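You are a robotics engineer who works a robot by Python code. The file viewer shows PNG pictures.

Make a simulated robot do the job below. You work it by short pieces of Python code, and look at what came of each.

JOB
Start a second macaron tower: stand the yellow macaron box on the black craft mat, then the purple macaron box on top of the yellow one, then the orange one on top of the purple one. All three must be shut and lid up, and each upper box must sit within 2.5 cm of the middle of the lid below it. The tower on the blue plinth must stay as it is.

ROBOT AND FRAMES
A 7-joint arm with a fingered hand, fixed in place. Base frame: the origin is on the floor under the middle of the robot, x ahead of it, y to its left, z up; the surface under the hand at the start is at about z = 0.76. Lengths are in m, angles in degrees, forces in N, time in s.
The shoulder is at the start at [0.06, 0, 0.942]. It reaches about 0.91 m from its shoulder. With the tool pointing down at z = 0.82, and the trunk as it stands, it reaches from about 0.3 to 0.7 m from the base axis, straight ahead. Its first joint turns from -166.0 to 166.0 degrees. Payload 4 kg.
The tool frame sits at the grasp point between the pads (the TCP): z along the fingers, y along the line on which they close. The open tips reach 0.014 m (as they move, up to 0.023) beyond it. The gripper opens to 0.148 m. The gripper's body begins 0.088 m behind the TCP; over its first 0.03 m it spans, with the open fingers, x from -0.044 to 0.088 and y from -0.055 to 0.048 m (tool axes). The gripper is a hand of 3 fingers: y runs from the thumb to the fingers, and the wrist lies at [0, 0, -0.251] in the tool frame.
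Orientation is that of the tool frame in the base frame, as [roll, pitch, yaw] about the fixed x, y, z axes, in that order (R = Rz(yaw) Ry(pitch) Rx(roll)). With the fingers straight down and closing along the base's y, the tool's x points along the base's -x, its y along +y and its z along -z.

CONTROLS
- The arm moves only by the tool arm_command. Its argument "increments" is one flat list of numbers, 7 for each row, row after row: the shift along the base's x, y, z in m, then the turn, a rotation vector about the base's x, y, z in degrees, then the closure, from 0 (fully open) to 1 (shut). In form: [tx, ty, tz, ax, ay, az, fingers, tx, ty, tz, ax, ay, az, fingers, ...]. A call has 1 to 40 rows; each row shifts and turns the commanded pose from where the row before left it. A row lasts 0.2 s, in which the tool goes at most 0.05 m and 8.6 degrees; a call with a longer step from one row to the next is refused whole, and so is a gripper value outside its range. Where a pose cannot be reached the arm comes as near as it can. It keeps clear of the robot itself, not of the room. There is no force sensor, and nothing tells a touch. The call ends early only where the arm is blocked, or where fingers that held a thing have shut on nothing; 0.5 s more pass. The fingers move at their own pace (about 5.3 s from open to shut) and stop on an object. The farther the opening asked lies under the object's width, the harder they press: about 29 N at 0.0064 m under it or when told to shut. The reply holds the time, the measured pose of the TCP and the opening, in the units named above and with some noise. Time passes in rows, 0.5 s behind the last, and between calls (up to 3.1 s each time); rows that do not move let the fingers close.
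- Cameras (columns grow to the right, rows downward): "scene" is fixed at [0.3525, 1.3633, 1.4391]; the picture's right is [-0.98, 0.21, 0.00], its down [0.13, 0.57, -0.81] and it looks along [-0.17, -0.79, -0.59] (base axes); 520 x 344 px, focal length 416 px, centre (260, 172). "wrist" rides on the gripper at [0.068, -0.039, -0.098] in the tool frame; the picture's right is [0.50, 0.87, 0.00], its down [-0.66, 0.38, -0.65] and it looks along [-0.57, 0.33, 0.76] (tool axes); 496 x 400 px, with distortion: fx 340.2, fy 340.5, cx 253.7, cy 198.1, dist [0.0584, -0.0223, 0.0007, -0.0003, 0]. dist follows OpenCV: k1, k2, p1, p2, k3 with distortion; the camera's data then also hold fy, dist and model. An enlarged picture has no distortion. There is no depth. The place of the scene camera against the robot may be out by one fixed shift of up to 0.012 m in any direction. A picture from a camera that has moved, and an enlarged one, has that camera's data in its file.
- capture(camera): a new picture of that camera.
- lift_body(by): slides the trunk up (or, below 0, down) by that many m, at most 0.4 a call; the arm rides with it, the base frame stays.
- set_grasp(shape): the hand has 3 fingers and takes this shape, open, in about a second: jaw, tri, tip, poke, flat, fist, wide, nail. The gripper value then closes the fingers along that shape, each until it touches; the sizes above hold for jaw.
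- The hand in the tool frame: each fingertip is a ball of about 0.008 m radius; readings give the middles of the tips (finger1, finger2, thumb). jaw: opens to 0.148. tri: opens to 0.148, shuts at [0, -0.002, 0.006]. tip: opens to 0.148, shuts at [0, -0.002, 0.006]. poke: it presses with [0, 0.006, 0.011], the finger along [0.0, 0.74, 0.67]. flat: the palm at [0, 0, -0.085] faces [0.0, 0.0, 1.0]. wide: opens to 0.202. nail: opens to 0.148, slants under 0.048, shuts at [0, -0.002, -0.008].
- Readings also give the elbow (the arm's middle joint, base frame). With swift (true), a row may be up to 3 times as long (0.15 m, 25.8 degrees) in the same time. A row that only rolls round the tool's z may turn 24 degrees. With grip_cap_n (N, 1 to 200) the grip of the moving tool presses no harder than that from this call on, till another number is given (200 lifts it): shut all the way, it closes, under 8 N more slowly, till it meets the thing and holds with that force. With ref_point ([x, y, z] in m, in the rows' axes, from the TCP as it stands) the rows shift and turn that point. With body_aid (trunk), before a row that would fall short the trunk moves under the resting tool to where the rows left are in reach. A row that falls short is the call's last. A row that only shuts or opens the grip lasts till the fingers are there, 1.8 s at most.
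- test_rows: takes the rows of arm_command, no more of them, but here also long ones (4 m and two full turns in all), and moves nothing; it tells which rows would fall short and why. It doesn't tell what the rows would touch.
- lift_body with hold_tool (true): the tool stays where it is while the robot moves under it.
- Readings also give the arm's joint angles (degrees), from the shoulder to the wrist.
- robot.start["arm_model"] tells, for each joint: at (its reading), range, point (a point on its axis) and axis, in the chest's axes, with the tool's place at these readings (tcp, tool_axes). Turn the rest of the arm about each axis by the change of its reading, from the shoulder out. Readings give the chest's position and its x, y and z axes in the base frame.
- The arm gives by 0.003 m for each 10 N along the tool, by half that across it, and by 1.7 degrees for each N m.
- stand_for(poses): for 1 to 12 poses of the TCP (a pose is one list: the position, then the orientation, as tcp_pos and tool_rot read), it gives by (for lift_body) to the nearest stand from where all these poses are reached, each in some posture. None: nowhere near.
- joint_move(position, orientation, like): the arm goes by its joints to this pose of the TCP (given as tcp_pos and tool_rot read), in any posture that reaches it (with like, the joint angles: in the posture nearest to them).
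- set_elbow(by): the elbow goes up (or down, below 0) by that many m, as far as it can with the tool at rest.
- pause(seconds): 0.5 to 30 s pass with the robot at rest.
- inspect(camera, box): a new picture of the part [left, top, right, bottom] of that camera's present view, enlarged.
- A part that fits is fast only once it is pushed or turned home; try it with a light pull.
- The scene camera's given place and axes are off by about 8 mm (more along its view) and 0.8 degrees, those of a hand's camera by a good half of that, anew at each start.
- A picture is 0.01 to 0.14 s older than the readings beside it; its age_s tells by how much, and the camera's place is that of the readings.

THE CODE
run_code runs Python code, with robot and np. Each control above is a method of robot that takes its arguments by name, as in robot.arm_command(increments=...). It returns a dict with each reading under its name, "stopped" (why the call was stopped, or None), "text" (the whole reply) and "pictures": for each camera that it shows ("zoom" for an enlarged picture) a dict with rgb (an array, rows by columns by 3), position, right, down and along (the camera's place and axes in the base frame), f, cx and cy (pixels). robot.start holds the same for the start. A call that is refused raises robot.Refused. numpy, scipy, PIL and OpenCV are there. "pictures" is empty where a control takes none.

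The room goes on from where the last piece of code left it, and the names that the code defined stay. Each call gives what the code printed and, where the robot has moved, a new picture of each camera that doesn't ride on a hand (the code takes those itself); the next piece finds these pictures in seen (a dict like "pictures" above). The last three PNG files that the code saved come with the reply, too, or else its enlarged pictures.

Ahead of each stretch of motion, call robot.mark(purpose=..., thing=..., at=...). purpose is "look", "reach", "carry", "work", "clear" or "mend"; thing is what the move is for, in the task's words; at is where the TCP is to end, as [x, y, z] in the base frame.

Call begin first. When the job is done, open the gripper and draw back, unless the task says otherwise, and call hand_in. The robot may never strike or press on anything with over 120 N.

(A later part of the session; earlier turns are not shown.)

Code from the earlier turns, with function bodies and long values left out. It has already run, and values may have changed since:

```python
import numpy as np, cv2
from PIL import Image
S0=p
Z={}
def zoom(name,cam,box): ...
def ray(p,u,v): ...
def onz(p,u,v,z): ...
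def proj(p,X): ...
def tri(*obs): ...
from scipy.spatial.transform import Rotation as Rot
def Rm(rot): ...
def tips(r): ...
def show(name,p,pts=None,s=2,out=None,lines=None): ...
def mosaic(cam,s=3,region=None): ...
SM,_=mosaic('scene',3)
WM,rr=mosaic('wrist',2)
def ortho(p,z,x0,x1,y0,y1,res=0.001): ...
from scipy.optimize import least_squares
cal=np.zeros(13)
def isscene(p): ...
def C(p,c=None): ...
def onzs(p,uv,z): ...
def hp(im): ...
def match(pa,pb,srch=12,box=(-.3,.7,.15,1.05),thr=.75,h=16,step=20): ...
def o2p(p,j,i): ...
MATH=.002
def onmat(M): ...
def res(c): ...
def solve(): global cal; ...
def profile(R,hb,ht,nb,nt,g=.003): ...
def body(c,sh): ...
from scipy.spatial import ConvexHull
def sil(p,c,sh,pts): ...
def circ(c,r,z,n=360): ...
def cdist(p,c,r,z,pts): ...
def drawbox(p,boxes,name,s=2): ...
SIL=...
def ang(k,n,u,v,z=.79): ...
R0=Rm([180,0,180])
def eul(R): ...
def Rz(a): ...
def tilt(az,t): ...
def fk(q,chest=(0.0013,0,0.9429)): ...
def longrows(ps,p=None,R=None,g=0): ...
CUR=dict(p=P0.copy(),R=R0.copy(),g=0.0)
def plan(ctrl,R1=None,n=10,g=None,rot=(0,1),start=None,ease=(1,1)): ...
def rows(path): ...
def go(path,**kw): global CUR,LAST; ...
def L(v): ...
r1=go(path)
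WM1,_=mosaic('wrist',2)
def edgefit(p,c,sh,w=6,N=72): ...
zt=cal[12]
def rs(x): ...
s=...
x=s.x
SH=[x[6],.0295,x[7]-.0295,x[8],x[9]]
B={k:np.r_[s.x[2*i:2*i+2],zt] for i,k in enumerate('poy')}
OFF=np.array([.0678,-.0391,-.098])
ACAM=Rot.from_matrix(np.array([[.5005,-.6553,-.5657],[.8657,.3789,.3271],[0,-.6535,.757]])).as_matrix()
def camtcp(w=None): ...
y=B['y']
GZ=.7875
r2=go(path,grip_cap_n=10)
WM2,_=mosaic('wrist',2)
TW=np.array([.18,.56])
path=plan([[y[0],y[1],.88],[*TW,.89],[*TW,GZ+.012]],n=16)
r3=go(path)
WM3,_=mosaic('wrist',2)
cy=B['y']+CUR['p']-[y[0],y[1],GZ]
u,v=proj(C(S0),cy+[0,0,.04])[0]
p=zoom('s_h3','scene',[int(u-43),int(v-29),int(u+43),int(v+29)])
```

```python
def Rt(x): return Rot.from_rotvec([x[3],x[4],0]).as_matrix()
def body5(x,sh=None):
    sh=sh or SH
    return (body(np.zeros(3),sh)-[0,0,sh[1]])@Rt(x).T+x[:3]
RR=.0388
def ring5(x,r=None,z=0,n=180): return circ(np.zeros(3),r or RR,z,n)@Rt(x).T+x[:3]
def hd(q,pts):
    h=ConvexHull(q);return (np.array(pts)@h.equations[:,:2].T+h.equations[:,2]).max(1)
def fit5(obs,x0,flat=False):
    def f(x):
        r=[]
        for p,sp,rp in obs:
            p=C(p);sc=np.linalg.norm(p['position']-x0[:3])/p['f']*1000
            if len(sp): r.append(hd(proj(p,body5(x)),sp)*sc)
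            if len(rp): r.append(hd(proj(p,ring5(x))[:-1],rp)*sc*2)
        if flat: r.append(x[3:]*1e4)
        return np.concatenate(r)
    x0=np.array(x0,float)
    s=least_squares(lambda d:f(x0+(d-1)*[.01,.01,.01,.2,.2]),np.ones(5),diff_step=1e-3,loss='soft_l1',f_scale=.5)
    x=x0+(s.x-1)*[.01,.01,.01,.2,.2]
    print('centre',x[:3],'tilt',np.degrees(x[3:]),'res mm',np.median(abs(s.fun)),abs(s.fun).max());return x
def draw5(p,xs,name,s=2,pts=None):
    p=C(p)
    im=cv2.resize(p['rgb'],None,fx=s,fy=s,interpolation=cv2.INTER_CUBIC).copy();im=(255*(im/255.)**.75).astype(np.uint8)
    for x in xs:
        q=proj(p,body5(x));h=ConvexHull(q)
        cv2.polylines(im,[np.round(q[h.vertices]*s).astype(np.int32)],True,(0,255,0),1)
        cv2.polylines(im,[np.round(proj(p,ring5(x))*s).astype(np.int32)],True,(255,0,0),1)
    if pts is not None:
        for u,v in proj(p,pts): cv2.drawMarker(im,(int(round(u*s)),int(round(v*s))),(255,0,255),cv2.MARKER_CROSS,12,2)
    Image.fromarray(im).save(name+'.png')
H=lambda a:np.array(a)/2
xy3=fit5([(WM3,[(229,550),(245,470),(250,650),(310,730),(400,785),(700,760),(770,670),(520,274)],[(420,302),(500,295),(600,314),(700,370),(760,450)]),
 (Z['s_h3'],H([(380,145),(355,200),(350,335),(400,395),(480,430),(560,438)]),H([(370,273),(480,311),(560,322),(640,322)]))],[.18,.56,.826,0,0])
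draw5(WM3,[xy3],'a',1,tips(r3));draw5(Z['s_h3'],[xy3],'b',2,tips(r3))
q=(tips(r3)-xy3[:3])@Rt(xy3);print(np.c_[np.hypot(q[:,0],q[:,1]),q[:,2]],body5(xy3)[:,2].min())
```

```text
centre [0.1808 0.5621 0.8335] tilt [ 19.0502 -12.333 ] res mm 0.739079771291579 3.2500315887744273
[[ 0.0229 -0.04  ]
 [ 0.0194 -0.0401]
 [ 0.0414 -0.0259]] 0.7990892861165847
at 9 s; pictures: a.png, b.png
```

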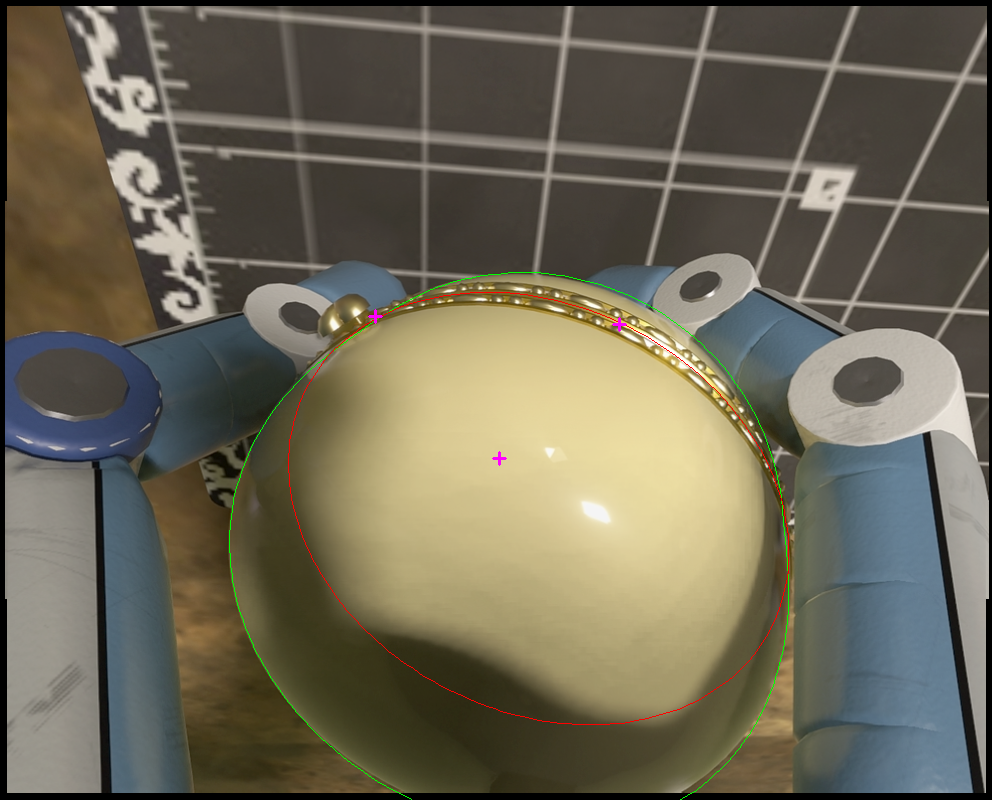

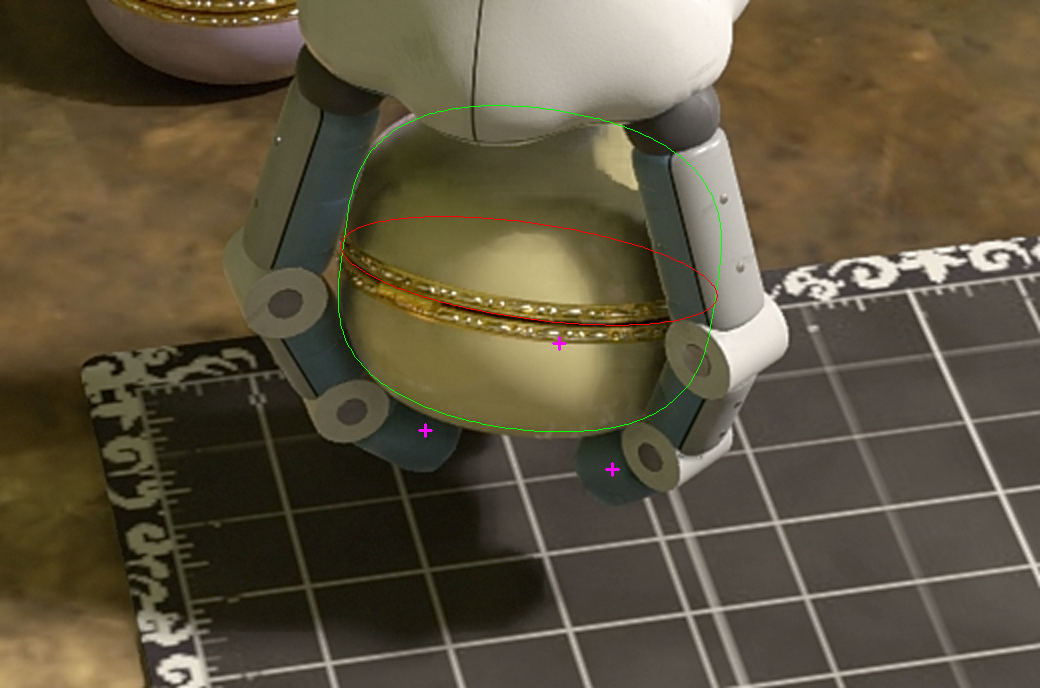

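```python
robot.mark(purpose='carry',thing='yellow macaron box',at=L([*TW,.780]))
path=plan([[*TW,.7815]],n=4)
for g in list(np.arange(.69,.44,-.025))+[.27]: path.append(dict(path[-1],g=float(g)))
r4=go(path)
print(camtcp()[0])
WM4,_=mosaic('wrist',2)
x0=np.array([*TW,zt+MATH+SH[1],0,0])
draw5(WM4,[x0],'a',1)
p=zoom('s_h4','scene',[208,148,294,206]);draw5(p,[x0],'s_h4')
```

```text
t: 13.4
tcp_pos: [0.1801, 0.561, 0.7804]
tool_rot: [179.9, 0.0, 155.1]
grip_width: 0.1067
shape: jaw
fingertips: [[0.0527, 0.0314, 0.0059], [-0.0539, 0.0314, 0.0066], [-0.0006, -0.0614, 0.0064]]
joint angles: [-72.2, 46.8, 10.1, 70.8, -8.3, 63.1, 17.7]
elbow: [0.1383, 0.2556, 1.1499]
joints allow a turn about the tool's z of: [180.0, -210.0]
trunk travel left (down, up): [-0.377, 0.213]
chest position: [0.0013, 0.0001, 0.9424]
chest axes: [[1.0, 0.0, 0.0], [0.0, 1.0, -0.0002], [0.0, 0.0002, 1.0]]
stopped None err [ 0.0001  0.001  -0.0011] [ 0.0907 -0.0422  0.1   ]
[0.1783 0.5609 0.7788]
s_h4 (344, 520, 3) {'position': array([0.3525, 1.3633, 1.4391]), 'right': array([-0.9767,  0.2145,  0.    ]), 'down': array([ 0.126 ,  0.5736, -0.8094]), 'along': array([-0.1736, -0.7905, -0.5873]), 'f': 2468.5, 'cx': 313.4, 'cy': 142.3, 'age_s': 0.083}
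at 13 s; pictures: scene, a.png, s_h4.png
```

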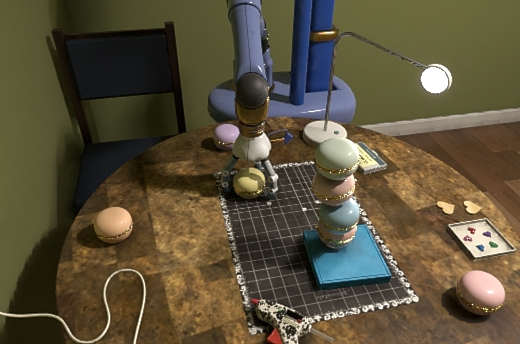

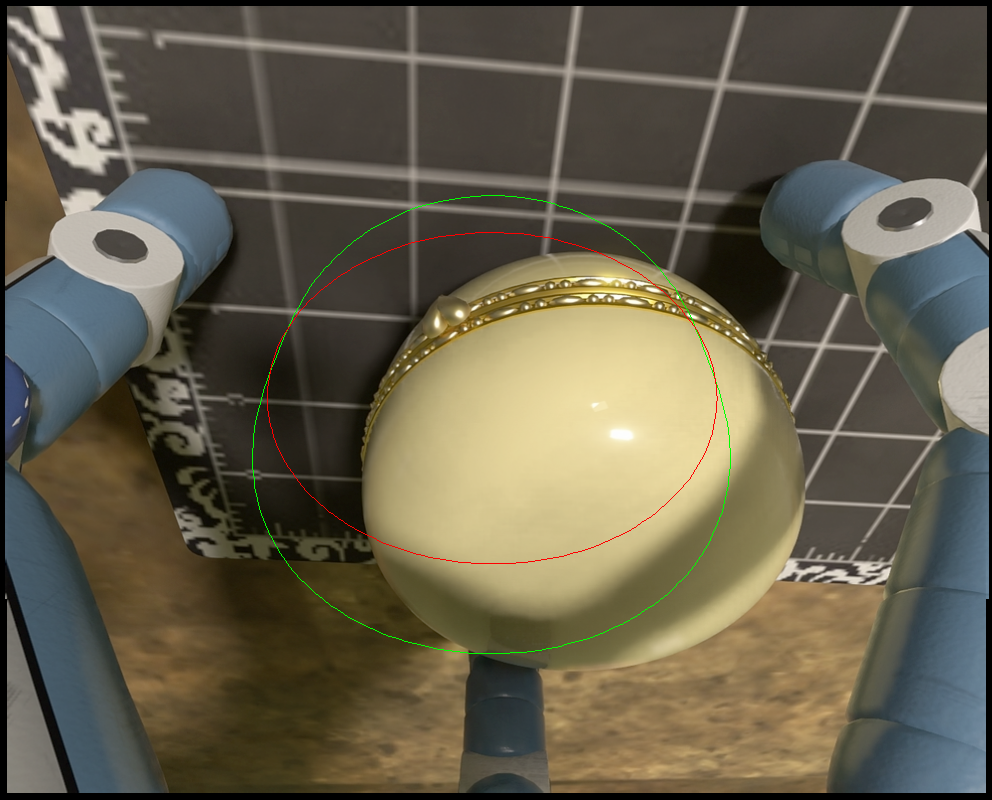

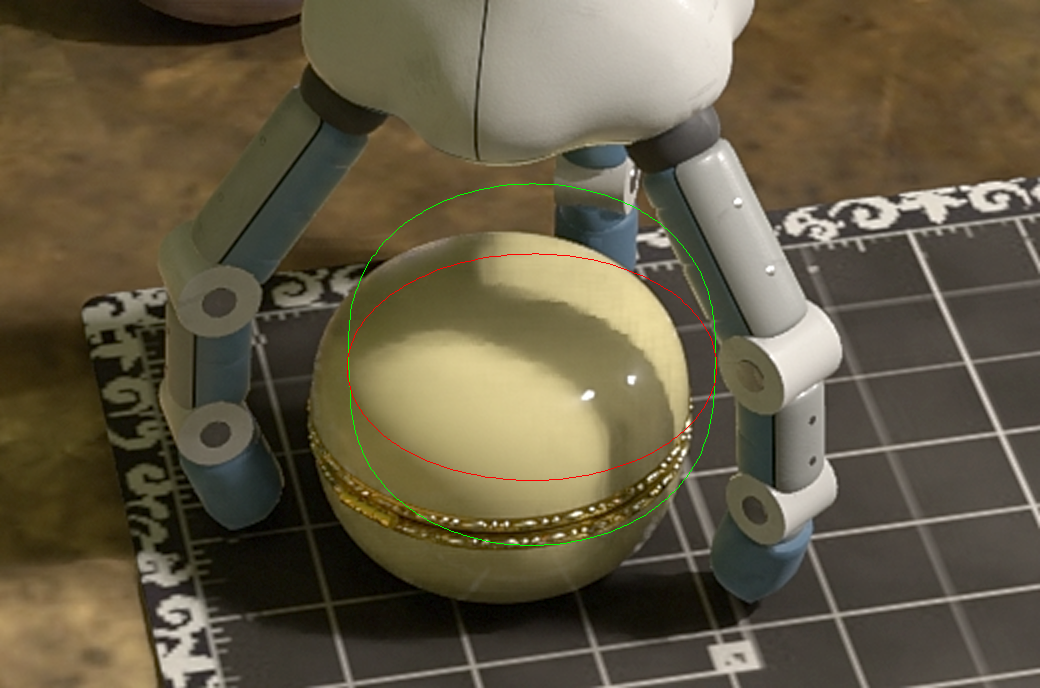

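```python
xy4=fit5([(WM4,[(362,490),(380,570),(440,635),(575,670),(700,645),(775,582),(805,495),(580,253),(500,268),(660,270)],[(500,310),(590,293),(680,308),(740,350)]),
 (Z['s_h4'],H([(500,232),(400,256),(340,305),(600,252),(665,305),(500,603),(420,589),(360,548),(590,585),(650,540)]),H([(430,522),(500,533),(580,521),(650,484)]))],[.19,.574,.792,0,0])
draw5(WM4,[xy4],'a',1,tips(r4));draw5(Z['s_h4'],[xy4],'b',2,tips(r4))
q=(tips(r4)-xy4[:3]);print(np.hypot(q[:,0],q[:,1])-.008-.039)
```

```text
centre [0.1893 0.5753 0.7911] tilt [1.4628 0.7628] res mm 0.6178780557221102 1.516584125443863
[0.01   0.0065 0.0313]
at 13 s; pictures: a.png, b.png
```

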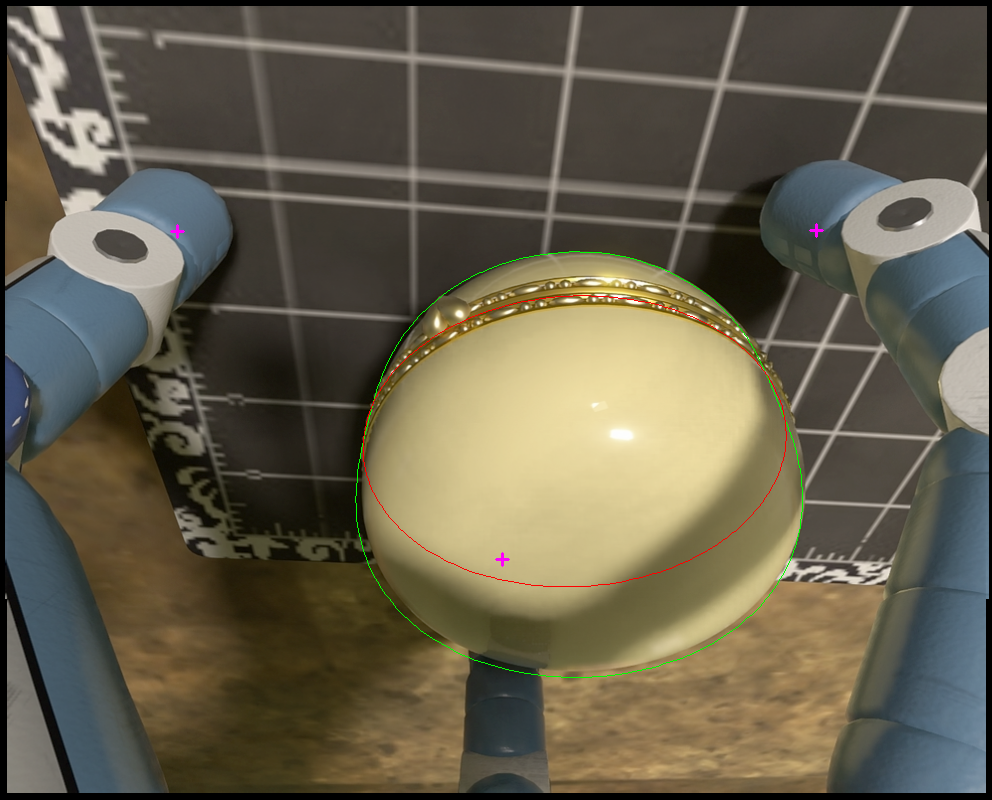

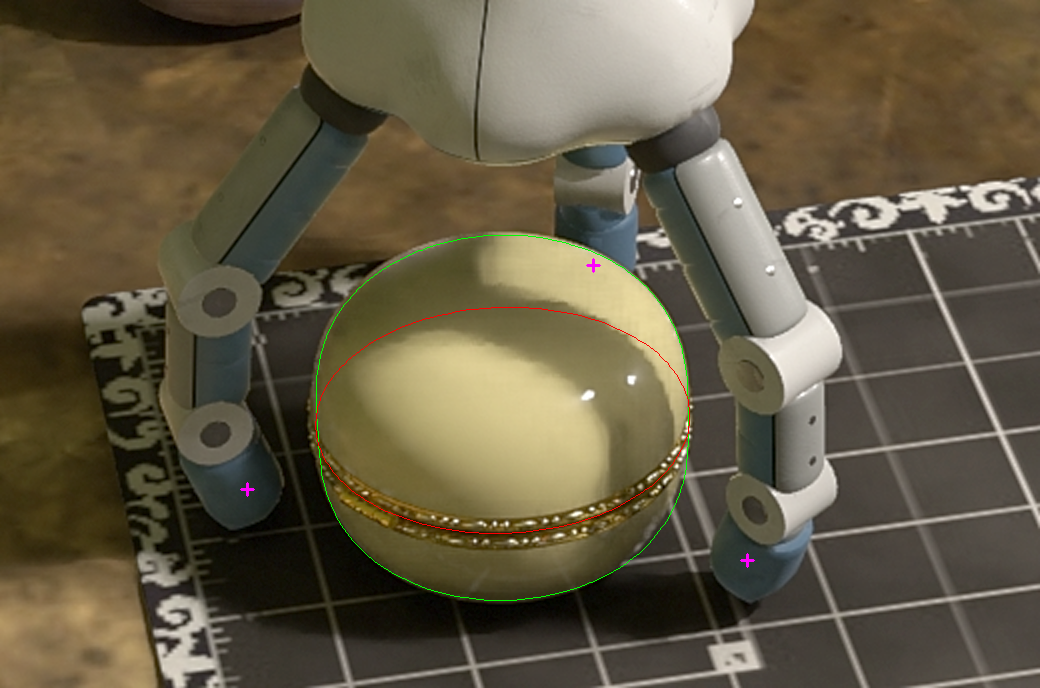

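```python
pp=B['p']
robot.mark(purpose='clear',thing='yellow macaron box',at=[.183,.564,.85])
go(plan([[.183,.564,.85]],n=5))
robot.mark(purpose='reach',thing='purple macaron box',at=L([pp[0],pp[1],.795]))
r5=go(plan([[.184,.55,.89],[pp[0],pp[1],.90],[pp[0],pp[1],.85]],R0,n=10))
WM5,_=mosaic('wrist',2)
xp=np.array([pp[0],pp[1],zt+SH[1],0,0])
draw5(WM5,[xp],'a',1)
p=zoom('s_y5','scene',[218,164,278,204]);draw5(p,[xy4],'s_y5')
p=zoom('s_h5','scene',[185,92,271,154]);draw5(p,[xp],'s_h5',2,tips(r5))
```

```text
t: 14.8
tcp_pos: [0.1816, 0.5652, 0.8486]
tool_rot: [179.9, 0.0, 155.1]
grip_width: 0.1071
shape: jaw
fingertips: [[0.0527, 0.0314, 0.0059], [-0.0539, 0.0314, 0.0066], [0.0003, -0.0621, 0.0064]]
joint angles: [-72.1, 43.9, 10.7, 63.6, -7.8, 73.1, 16.9]
elbow: [0.1335, 0.2483, 1.1577]
joints allow a turn about the tool's z of: [170.0, -210.0]
trunk travel left (down, up): [-0.377, 0.213]
chest position: [0.0013, 0.0001, 0.9424]
chest axes: [[1.0, 0.0, 0.0], [0.0, 1.0, -0.0002], [0.0, 0.0002, 1.0]]
stopped None err [-0.0014  0.0012 -0.0014] [ 0.0907 -0.0422  0.1   ]
t: 17.2
tcp_pos: [0.2115, 0.3514, 0.8484]
tool_rot: [179.9, 0.0, -179.8]
grip_width: 0.1071
shape: jaw
fingertips: [[0.0527, 0.0314, 0.0059], [-0.0539, 0.0314, 0.0066], [0.0003, -0.0621, 0.0064]]
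joint angles: [-52.8, 11.5, 15.4, 115.6, -3.7, 53.1, -19.9]
elbow: [0.1145, 0.0855, 1.2656]
joints allow a turn about the tool's z of: [200.0, -160.0]
trunk travel left (down, up): [-0.377, 0.213]
chest position: [0.0013, 0.0, 0.9424]
chest axes: [[1.0, 0.0, 0.0], [0.0, 1.0, -0.0002], [0.0, 0.0002, 1.0]]
stopped None err [ 0.0006  0.0012 -0.0016] [0.1    0.0002 0.2   ]
s_y5 (344, 520, 3) {'position': array([0.3525, 1.3633, 1.4391]), 'right': array([-0.9767,  0.2145,  0.    ]), 'down': array([ 0.126 ,  0.5736, -0.8094]), 'along': array([-0.1736, -0.7905, -0.5873]), 'f': 3579.3, 'cx': 363.2, 'cy': 68.8, 'age_s': 0.074}
s_h5 (344, 520, 3) {'position': array([0.3525, 1.3633, 1.4391]), 'right': array([-0.9767,  0.2145,  0.    ]), 'down': array([ 0.126 ,  0.5736, -0.8094]), 'along': array([-0.1736, -0.7905, -0.5873]), 'f': 2309.3, 'cx': 437.5, 'cy': 443.9, 'age_s': 0.074}
at 17 s; pictures: scene, a.png, s_y5.png, s_h5.png
```

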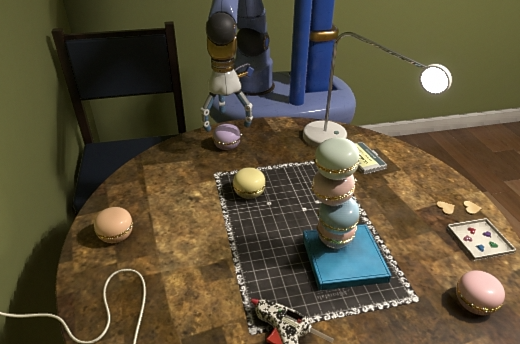

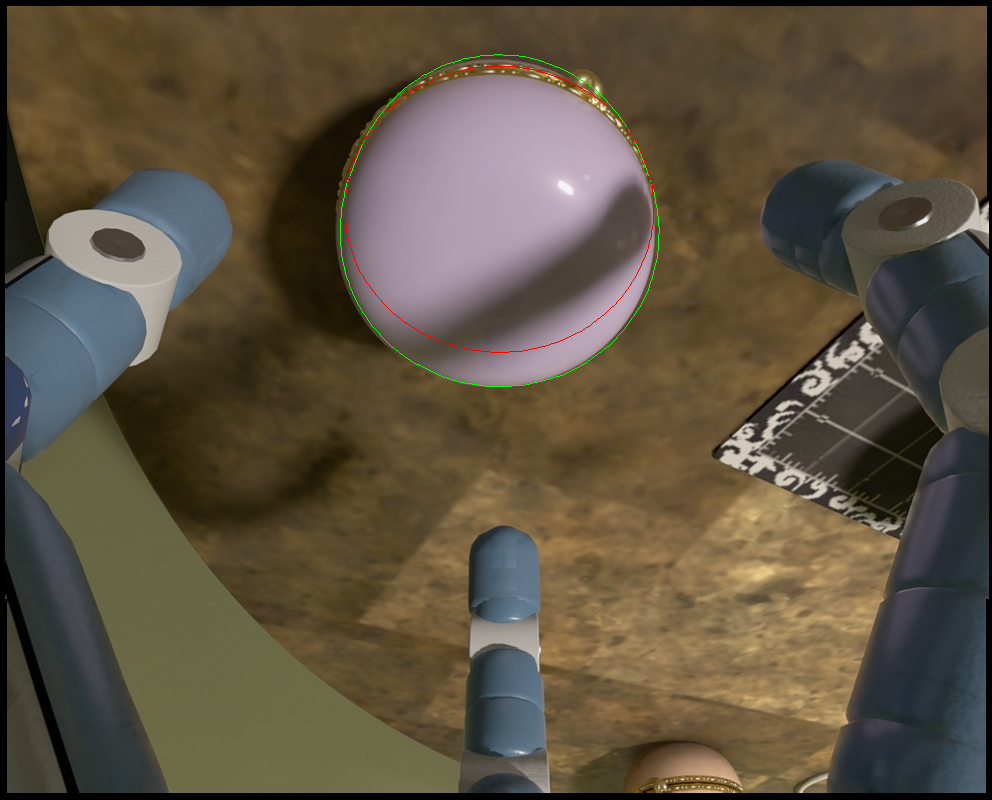

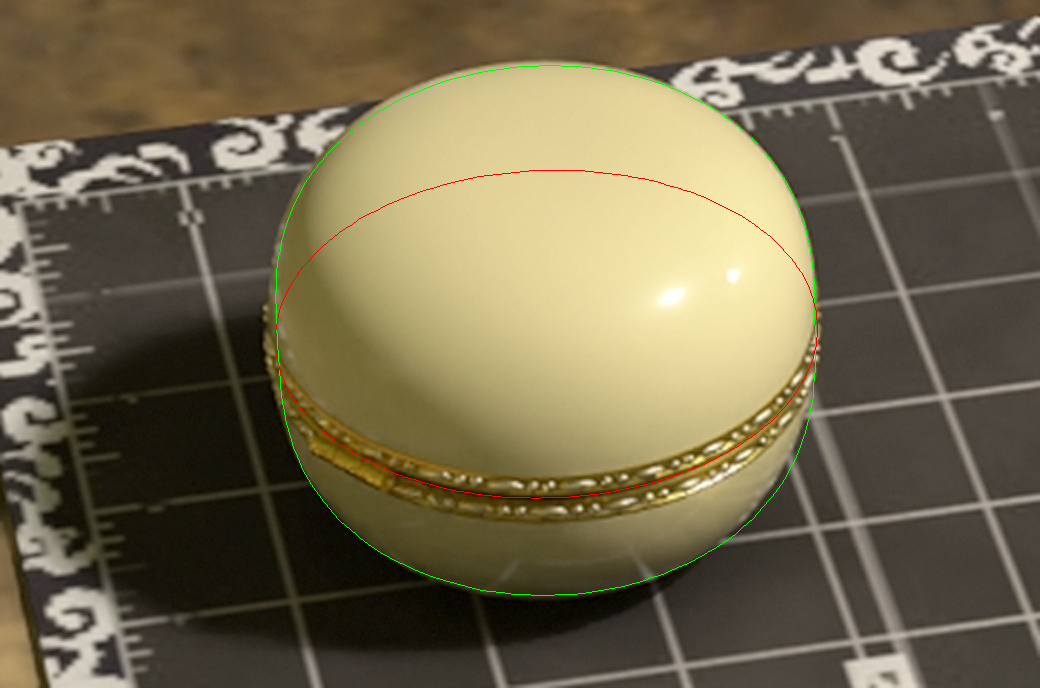

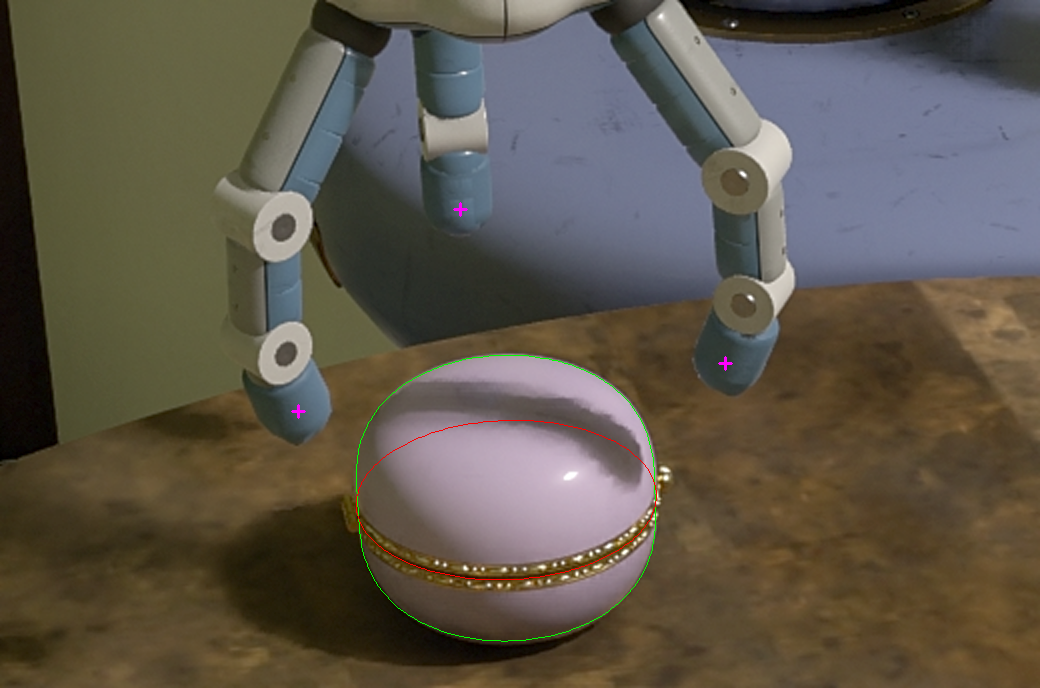

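```python
VIEWS=[(WM,robot.start),(WM1,r1),(WM2,r2),(WM3,r3),(WM4,r4),(WM5,r5)]
key=lambda p:tuple(np.round(p['position'],4))
DV={key(w):np.zeros(6) for w,_ in VIEWS}
def C(p,c=None):
    c=cal if c is None else c
    q=dict(p);A=np.c_[p['right'],p['down'],p['along']]
    if isscene(p):
        q['position']=p['position']+c[0:3];A=Rot.from_rotvec(c[3:6]).as_matrix()@A
    else:
        d=DV.get(key(p),np.zeros(6));A=Rot.from_rotvec(d[3:]).as_matrix()@A
        q['position']=p['position']+d[:3]+A@c[6:9];A=A@Rot.from_rotvec(c[9:12]).as_matrix()
    q['right'],q['down'],q['along']=A.T
    return q
def truetcp(w):
    d=DV.get(key(w),np.zeros(6));R=Rot.from_rotvec(d[3:]).as_matrix()@camtcp(w)[1]
    return w['position']+d[:3]-R@OFF,R
def nomtips(rad): return np.array([[rad*.866,rad*.5,.006],[-rad*.866,rad*.5,.006],[0,-rad,.006]])
PAIRS=[(SM,w,match(SM,w,srch=6,h=12,step=12,thr=.72)) for w,_ in VIEWS]
print([len(m) for _,_,m in PAIRS])
TK=[(Z['s_h'],WM,.082,H([(709,552),(252,593),(405,413)])),(Z['s_h1'],WM1,.062,H([(700,377),(260,326),(544,170)])),(Z['s_h5'],WM5,.062,H([(727,361),(297,410),(457,204)])),(Z['s_h4'],WM4,.062,H([(753,560),(240,488)]))]
def resall(x):
    global MATH
    c=x[:13];MATH=x[13]
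    for i,(w,_) in enumerate(VIEWS): DV[key(w)]=x[14+6*i:20+6*i]
    r=[c[0:3]/.009,c[3:6]/np.radians(.7),c[6:9]/.003,c[9:12]/np.radians(.4),[(c[12]-.76)/.01,(MATH-.002)/.001]]
    for w,rd in VIEWS:
        d=DV[key(w)];t,R=truetcp(w)
        r+=[d[:3]/.0008,d[3:]/np.radians(.1),(t-rd['tcp_pos'])/.0008]
    for p,w,rad,uv in TK:
        t,R=truetcp(w);r.append(((proj(C(p,c),t+nomtips(rad)[:len(uv)]@R.T)-uv)/1.5).ravel())
    t,R=truetcp(WM);r.append((proj(C(Z['w_f'],c),t+R@nomtips(.082)[1])[0]-(465/2,310/2))/5)
    for pa,pb,M in PAIRS:
        if len(M)==0: continue
        z=c[12]+MATH*onmat(M)
        e=(onzs(C(pa,c),M[:,:2],z)-onzs(C(pb,c),M[:,2:4],z))[:,:2].ravel()/.0003
        r.append(np.sign(e)*np.sqrt(2*(np.sqrt(1+e*e)-1))*min(1,np.sqrt(40/len(M))))
    return np.concatenate(r)
def solveall():
    global cal,zt
    x0=np.r_[cal,MATH,np.concatenate([DV.get(key(w),np.zeros(6)) for w,_ in VIEWS])]
    s=least_squares(resall,x0,x_scale=.001);resall(s.x);cal=s.x[:13].copy();zt=cal[12]
    sd=np.sqrt(np.diag(np.linalg.inv(s.jac.T@s.jac)))
    print(cal,MATH,s.cost,'\n',sd[:14])
    for w,rd in VIEWS: print(truetcp(w)[0],rd['tcp_pos'],DV[key(w)][:3],np.degrees(DV[key(w)][3:]))
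solveall()
```

```text
[1063, 502, 131, 64, 187, 474]
[-0.0103  0.002  -0.0105  0.0172  0.0031 -0.0029  0.0006 -0.0032 -0.0056
 -0.0002  0.0025  0.0104  0.7594] 0.001944473246636345 254.97026918009897 
 [0.0018 0.0016 0.0012 0.0004 0.0004 0.0018 0.0005 0.0004 0.0003 0.0008
 0.0014 0.0015 0.0004 0.    ]
[0.1306 0.337  0.957 ] [0.1319, 0.3381, 0.9582] [ 0.0006  0.0008 -0.0007] [ 0.0126 -0.0182  0.0497]
[0.0613 0.3599 0.8545] [0.0607, 0.36, 0.8541] [ 0.0006  0.0003 -0.0006] [-0.0288 -0.0124  0.0025]
[0.0615 0.362  0.7861] [0.0618, 0.3616, 0.7863] [ 0.0009 -0.0007 -0.    ] [0.0364 0.0026 0.0237]
[0.1798 0.5603 0.7983] [0.1811, 0.5612, 0.7977] [0.0009 0.0007 0.0003] [-0.04   -0.0807 -0.0748]
[0.1795 0.5608 0.7802] [0.1801, 0.561, 0.7804] [ 0.0012 -0.0002  0.0014] [0.0558 0.0163 0.0174]
[0.211  0.3514 0.8485] [0.2115, 0.3514, 0.8484] [-0.0008  0.0011  0.    ] [ 0.0114 -0.0128 -0.006 ]
at 17 s; pictures: none, as the robot has not moved
```

```python
def profile(R,hb,ht,nb,nt,fb=0.,ft=0.,g=.003):
    a=np.linspace(0,np.pi/2,24)
    lo=np.c_[fb+(R-fb)*np.sin(a)**(2/nb),(hb-g)*(1-np.abs(np.cos(a))**(2/nb))]
    hi=np.c_[ft+(R-ft)*np.abs(np.cos(a))**(2/nt),hb+g+(ht-g)*np.sin(a)**(2/nt)]
    return np.r_[lo,hi]
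def edge5(p,x,w=6,N=60):
    p=C(p);Pb=body5(x);q=proj(p,Pb);h=ConvexHull(q);V=q[h.vertices];zz=((Pb[h.vertices]-x[:3])@Rt(x))[:,2]
    lab=cv2.GaussianBlur(cv2.cvtColor(p['rgb'],cv2.COLOR_RGB2LAB).astype(np.float32),(0,0),.8);out=[]
    rq=proj(p,np.r_[ring5(x,.0398,.004),ring5(x,.0398,-.004)]);sc=np.linalg.norm(p['position']-x[:3])/p['f']
    for a in np.linspace(0,2*np.pi,N,endpoint=False):
        n=np.array([np.cos(a),np.sin(a)]);k=np.argmax(V@n);v=V[k]
        if hd(rq,[v])[0]*sc<.0008: continue
        t=np.arange(-w,w+.01,.25);xy=(v+t[:,None]*n-.5).astype(np.float32)
        if xy.min()<8 or xy[:,0].max()>lab.shape[1]-9 or xy[:,1].max()>lab.shape[0]-9: continue
        s=cv2.remap(lab,xy[None,:,0].copy(),xy[None,:,1].copy(),cv2.INTER_LINEAR)[0]
        g=np.linalg.norm(s[4:]-s[:-4],axis=1);i=np.argmax(g)
        if g[i]>3: out.append(v+t[i+2]*n)
    return np.array(out)
xo=np.r_[B['o'][:2],.790,0,0];xy0=np.r_[B['y'][:2],.790,0,0]
RG={n:rg for k in SIL for n,_,rg in SIL[k]}
OB=[(xp,[(Z['s_p'],RG['s_p']),(Z['w_p'],RG['w_p']),(WM5,[])]),(xo,[(Z['s_or'],RG['s_or']),(Z['w_o'],RG['w_o'])]),(xy0,[(Z['s_y'],RG['s_y']),(Z['w_y'],[]),(Z['w_y1'],[])]),
    (xy4,[(Z['s_y5'],H([(550,499),(450,491),(680,475),(770,422)])),(WM4,[(500,307),(590,292),(680,308),(740,348)])]),
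    (xy3,[(Z['s_h3'],H([(370,273),(480,311),(560,322),(640,322)])),(WM3,[(420,302),(500,293),(600,314),(700,370),(760,450)])])]
ED=[[(p,edge5(p,x,w=8),rg) for p,rg in vs] for x,vs in OB]
ED[4][0]=(Z['s_h3'],H([(355,200),(350,335),(400,395),(440,417),(480,430),(520,436),(560,438)]),ED[4][0][2])
def rs(x):
    sh=list(x[:7]);r=[]
    for i,vs in enumerate(ED):
        X=np.r_[x[10+3*i:13+3*i],x[8:10] if i==4 else [0,0]]
        for p,sp,rg in vs:
            p=C(p);sc=np.linalg.norm(p['position']-X[:3])/p['f']*1000
            if len(sp): r.append(hd(proj(p,body5(X,sh)),sp)*sc)
            if len(rg): r.append(hd(proj(p,ring5(X,x[7]))[:-1],rg)*sc)
    return np.concatenate(r)
x0=np.r_[.0384,.0305,.0305,2,2,.014,.014,.0385,xy3[3:],np.concatenate([o[0][:3] for o in OB])]
lb=np.r_[.03,.02,.02,1.5,1.5,0,0,.03,[-1]*17];ub=np.r_[.05,.04,.04,4,4,.03,.03,.05,[1]*17]
s=least_squares(rs,x0,x_scale=np.r_[[.001]*3,.1,.1,.001,.001,.001,.02,.02,[.001]*15],diff_step=1e-4,loss='soft_l1',f_scale=.2,bounds=(lb,ub),max_nfev=40)
print(s.x[:10],s.x[10:].reshape(-1,3),np.median(abs(s.fun)))
SH=list(s.x[:7]);RR=s.x[7];XS=[np.r_[c,0,0] for c in s.x[10:].reshape(-1,3)];XS[4][3:]=s.x[8:10]
print(profile(*SH)[::2]*1000)
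draw5(Z['w_o'],[XS[1]],'a');draw5(Z['s_y5'],[XS[3]],'b');draw5(Z['s_h3'],[XS[4]],'c')
```

```text
[ 0.039   0.0293  0.0289  1.9473  2.4442  0.023   0.0111  0.0392  0.2898
 -0.2061] [[0.2097 0.3493 0.7898]
 [0.5068 0.6551 0.7898]
 [0.06   0.3602 0.7898]
 [0.1888 0.5754 0.7919]
 [0.1795 0.5614 0.8345]] 0.07694903074682082
[[23.0114  0.    ]
 [25.0736  0.2517]
 [27.1738  1.0019]
 [29.2231  2.2353]
 [31.1709  3.9271]
 [32.9742  6.0429]
 [34.5948  8.5396]
 [35.9991 11.3657]
 [37.1583 14.4623]
 [38.0489 17.7624]
 [38.6527 21.1901]
 [38.9578 24.6488]
 [38.996  32.3191]
 [38.7834 37.3913]
 [38.1472 41.1947]
 [37.0928 44.5293]
 [35.6285 47.493 ]
 [33.765  50.1096]
 [31.5141 52.3794]
 [28.8865 54.2942]
 [25.8877 55.8432]
 [22.5078 57.0157]
 [18.6941 57.8027]
 [14.2179 58.1978]]
at 17 s; pictures: a.png, b.png, c.png
```

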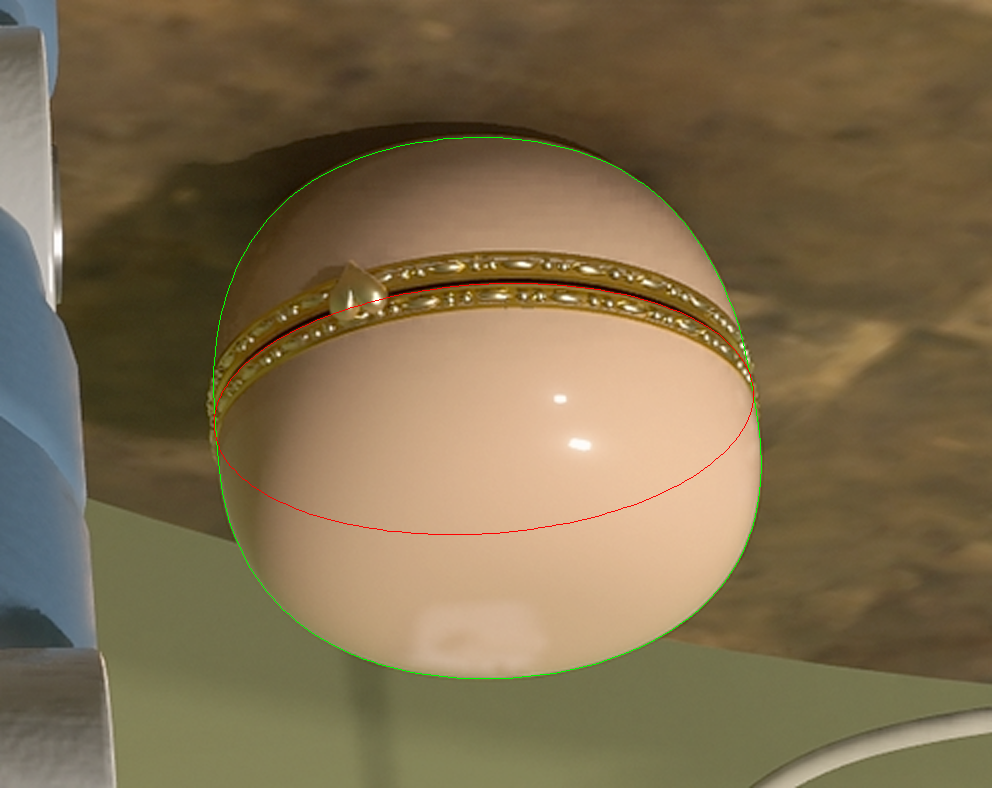

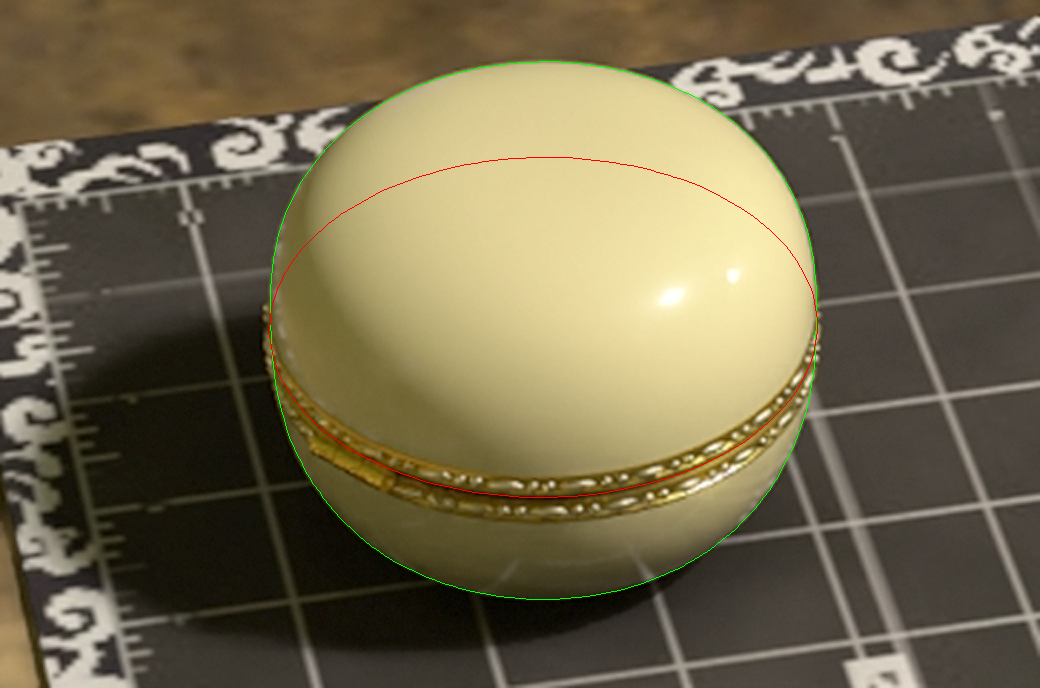

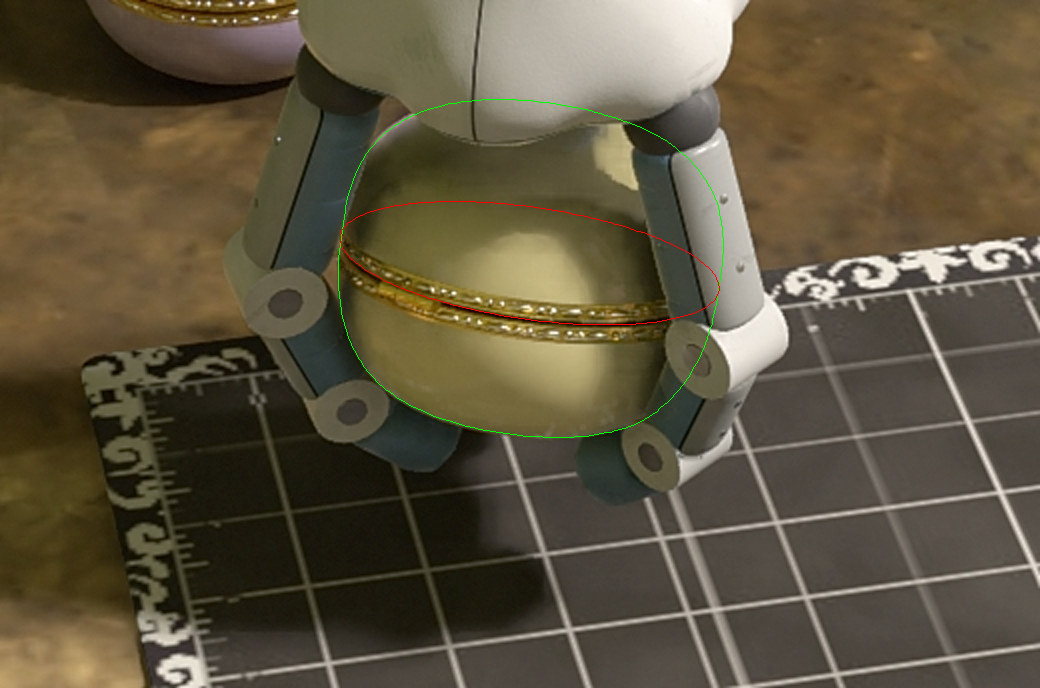

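```python
x=XS[2].copy()
for it in range(2):
    x=fit5([(WM2,edge5(WM2,x,8),[(490,192),(420,201),(580,207)]),(Z['s_h2'],edge5(Z['s_h2'],x,6),H([(500,459),(450,456),(570,451),(610,437)]))],x)
print(x-XS[2])
t,R=truetcp(WM2);q=(t+np.array(r2['fingertips'])@R.T-x[:3])@Rt(x);print(np.c_[np.hypot(q[:,0],q[:,1]),q[:,2]])
t,R=truetcp(WM3);q=(t+np.array(r3['fingertips'])@R.T-XS[4][:3])@Rt(XS[4]);print(np.c_[np.hypot(q[:,0],q[:,1]),q[:,2]])
draw5(WM2,[x],'a',1);draw5(Z['s_h2'],[x],'b')
```

```text
centre [0.0599 0.3597 0.7898] tilt [-0.3247 -0.7436] res mm 0.10450090744738294 2.8928302935479135
centre [0.0599 0.3597 0.7898] tilt [-0.2583 -0.7493] res mm 0.12543135800283617 2.8264875369604887
[-0.0001 -0.0005  0.     -0.0045 -0.0131]
[[ 0.0449 -0.0091]
 [ 0.0442 -0.0104]
 [ 0.0431 -0.0102]]
[[ 0.023  -0.0401]
 [ 0.0187 -0.0406]
 [ 0.0407 -0.0279]]
at 17 s; pictures: a.png, b.png
```

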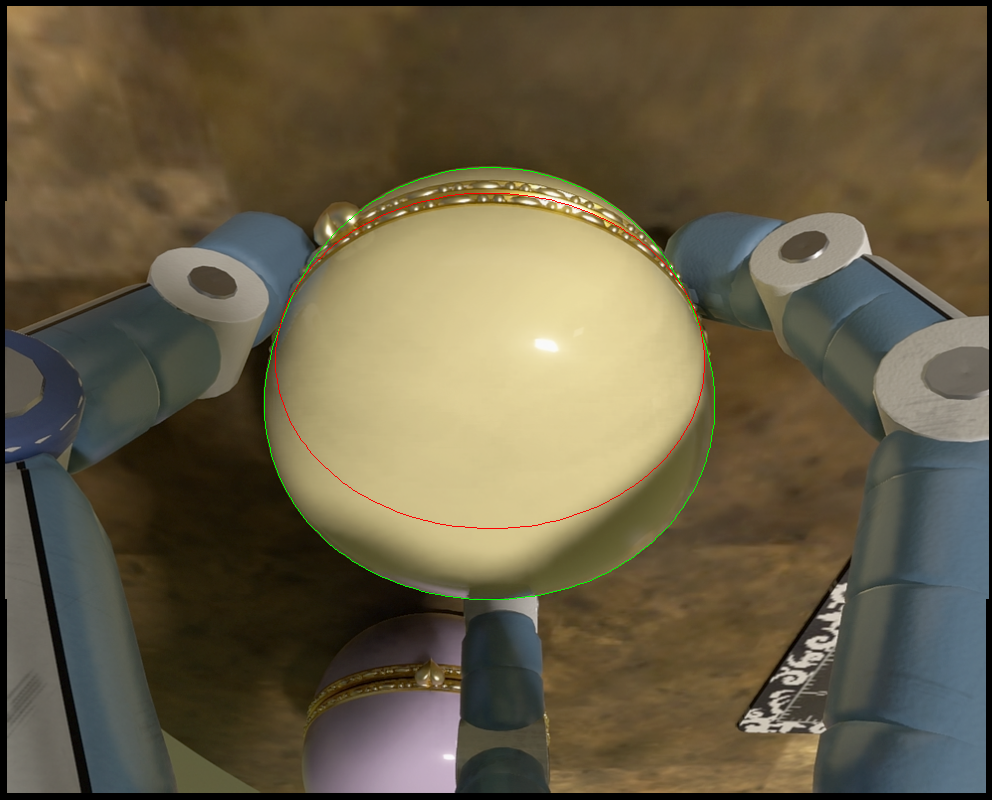

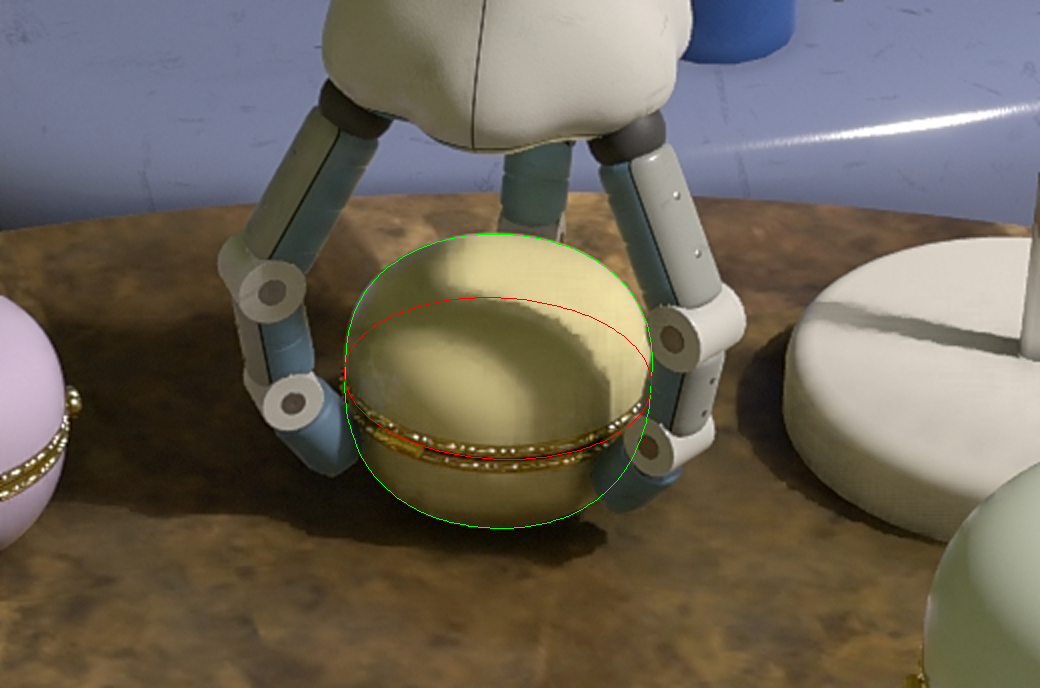

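```python
CUR['p']=truetcp(WM5)[0].copy()
gp=XS[0][:3]+[0,0,.0035]
robot.mark(purpose='reach',thing='purple macaron box',at=L(gp))
path=plan([gp],n=6,g=.35)
path.append(dict(path[-1],g=.50))
r6=go(path,grip_cap_n=6)
def wview(r):
    w,_=mosaic('wrist',2);k=key(w);DV[k]=np.zeros(6)
    M=match(SM,w,srch=6,h=12,step=12,thr=.72)
    def f(d):
        DV[k]=d;t,R=truetcp(w);o=[d[:3]/.0008,d[3:]/np.radians(.1),(t-r['tcp_pos'])/.0008]
        if len(M):
            z=cal[12]+MATH*onmat(M);e=(onzs(C(SM),M[:,:2],z)-onzs(C(w),M[:,2:4],z))[:,:2].ravel()/.0003
            o.append(np.sign(e)*np.sqrt(2*(np.sqrt(1+e*e)-1))*min(1,np.sqrt(40/len(M))))
        return np.concatenate(o)
    DV[k]=least_squares(f,np.zeros(6),x_scale=.001).x
    print('matches',len(M),'true tcp',truetcp(w)[0],'minus cmd',truetcp(w)[0]-CUR['p']);return w
def szoom(name,c,hw=40):
    u,v=proj(C(S0),c)[0];hh=hw*344/520
    p=robot.inspect(camera='scene',box=[int(u-hw),int(v-hh),int(u+hw),int(v+hh)])['pictures']['zoom'];Z[name]=p;return p
WM6=wview(r6);p=szoom('s_h6',XS[0][:3]+[0,0,.01])
draw5(WM6,[XS[0]],'a',1);draw5(p,[XS[0]],'b',2,tips(r6))
```

```text
t: 20.5
tcp_pos: [0.2113, 0.3501, 0.794]
tool_rot: [179.9, 0.0, -179.9]
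grip_width: 0.0747
shape: jaw
fingertips: [[0.0386, 0.0228, 0.0059], [-0.0392, 0.0225, 0.0053], [0.0, -0.0462, 0.0062]]
joint angles: [-53.5, 17.0, 15.0, 119.7, -6.2, 43.8, -17.7]
elbow: [0.1268, 0.1102, 1.2529]
joints allow a turn about the tool's z of: [210.0, -200.0]
trunk travel left (down, up): [-0.377, 0.213]
chest position: [0.0013, 0.0001, 0.9424]
chest axes: [[1.0, 0.0, 0.0], [0.0, 1.0, -0.0002], [0.0, 0.0002, 1.0]]
stopped None err [0.0016 0.0008 0.0007] [0.1    0.0001 0.1   ]
matches 248 true tcp [0.2103 0.3503 0.7941] minus cmd [0.0006 0.0011 0.0008]
at 20 s; pictures: scene, a.png, b.png
```

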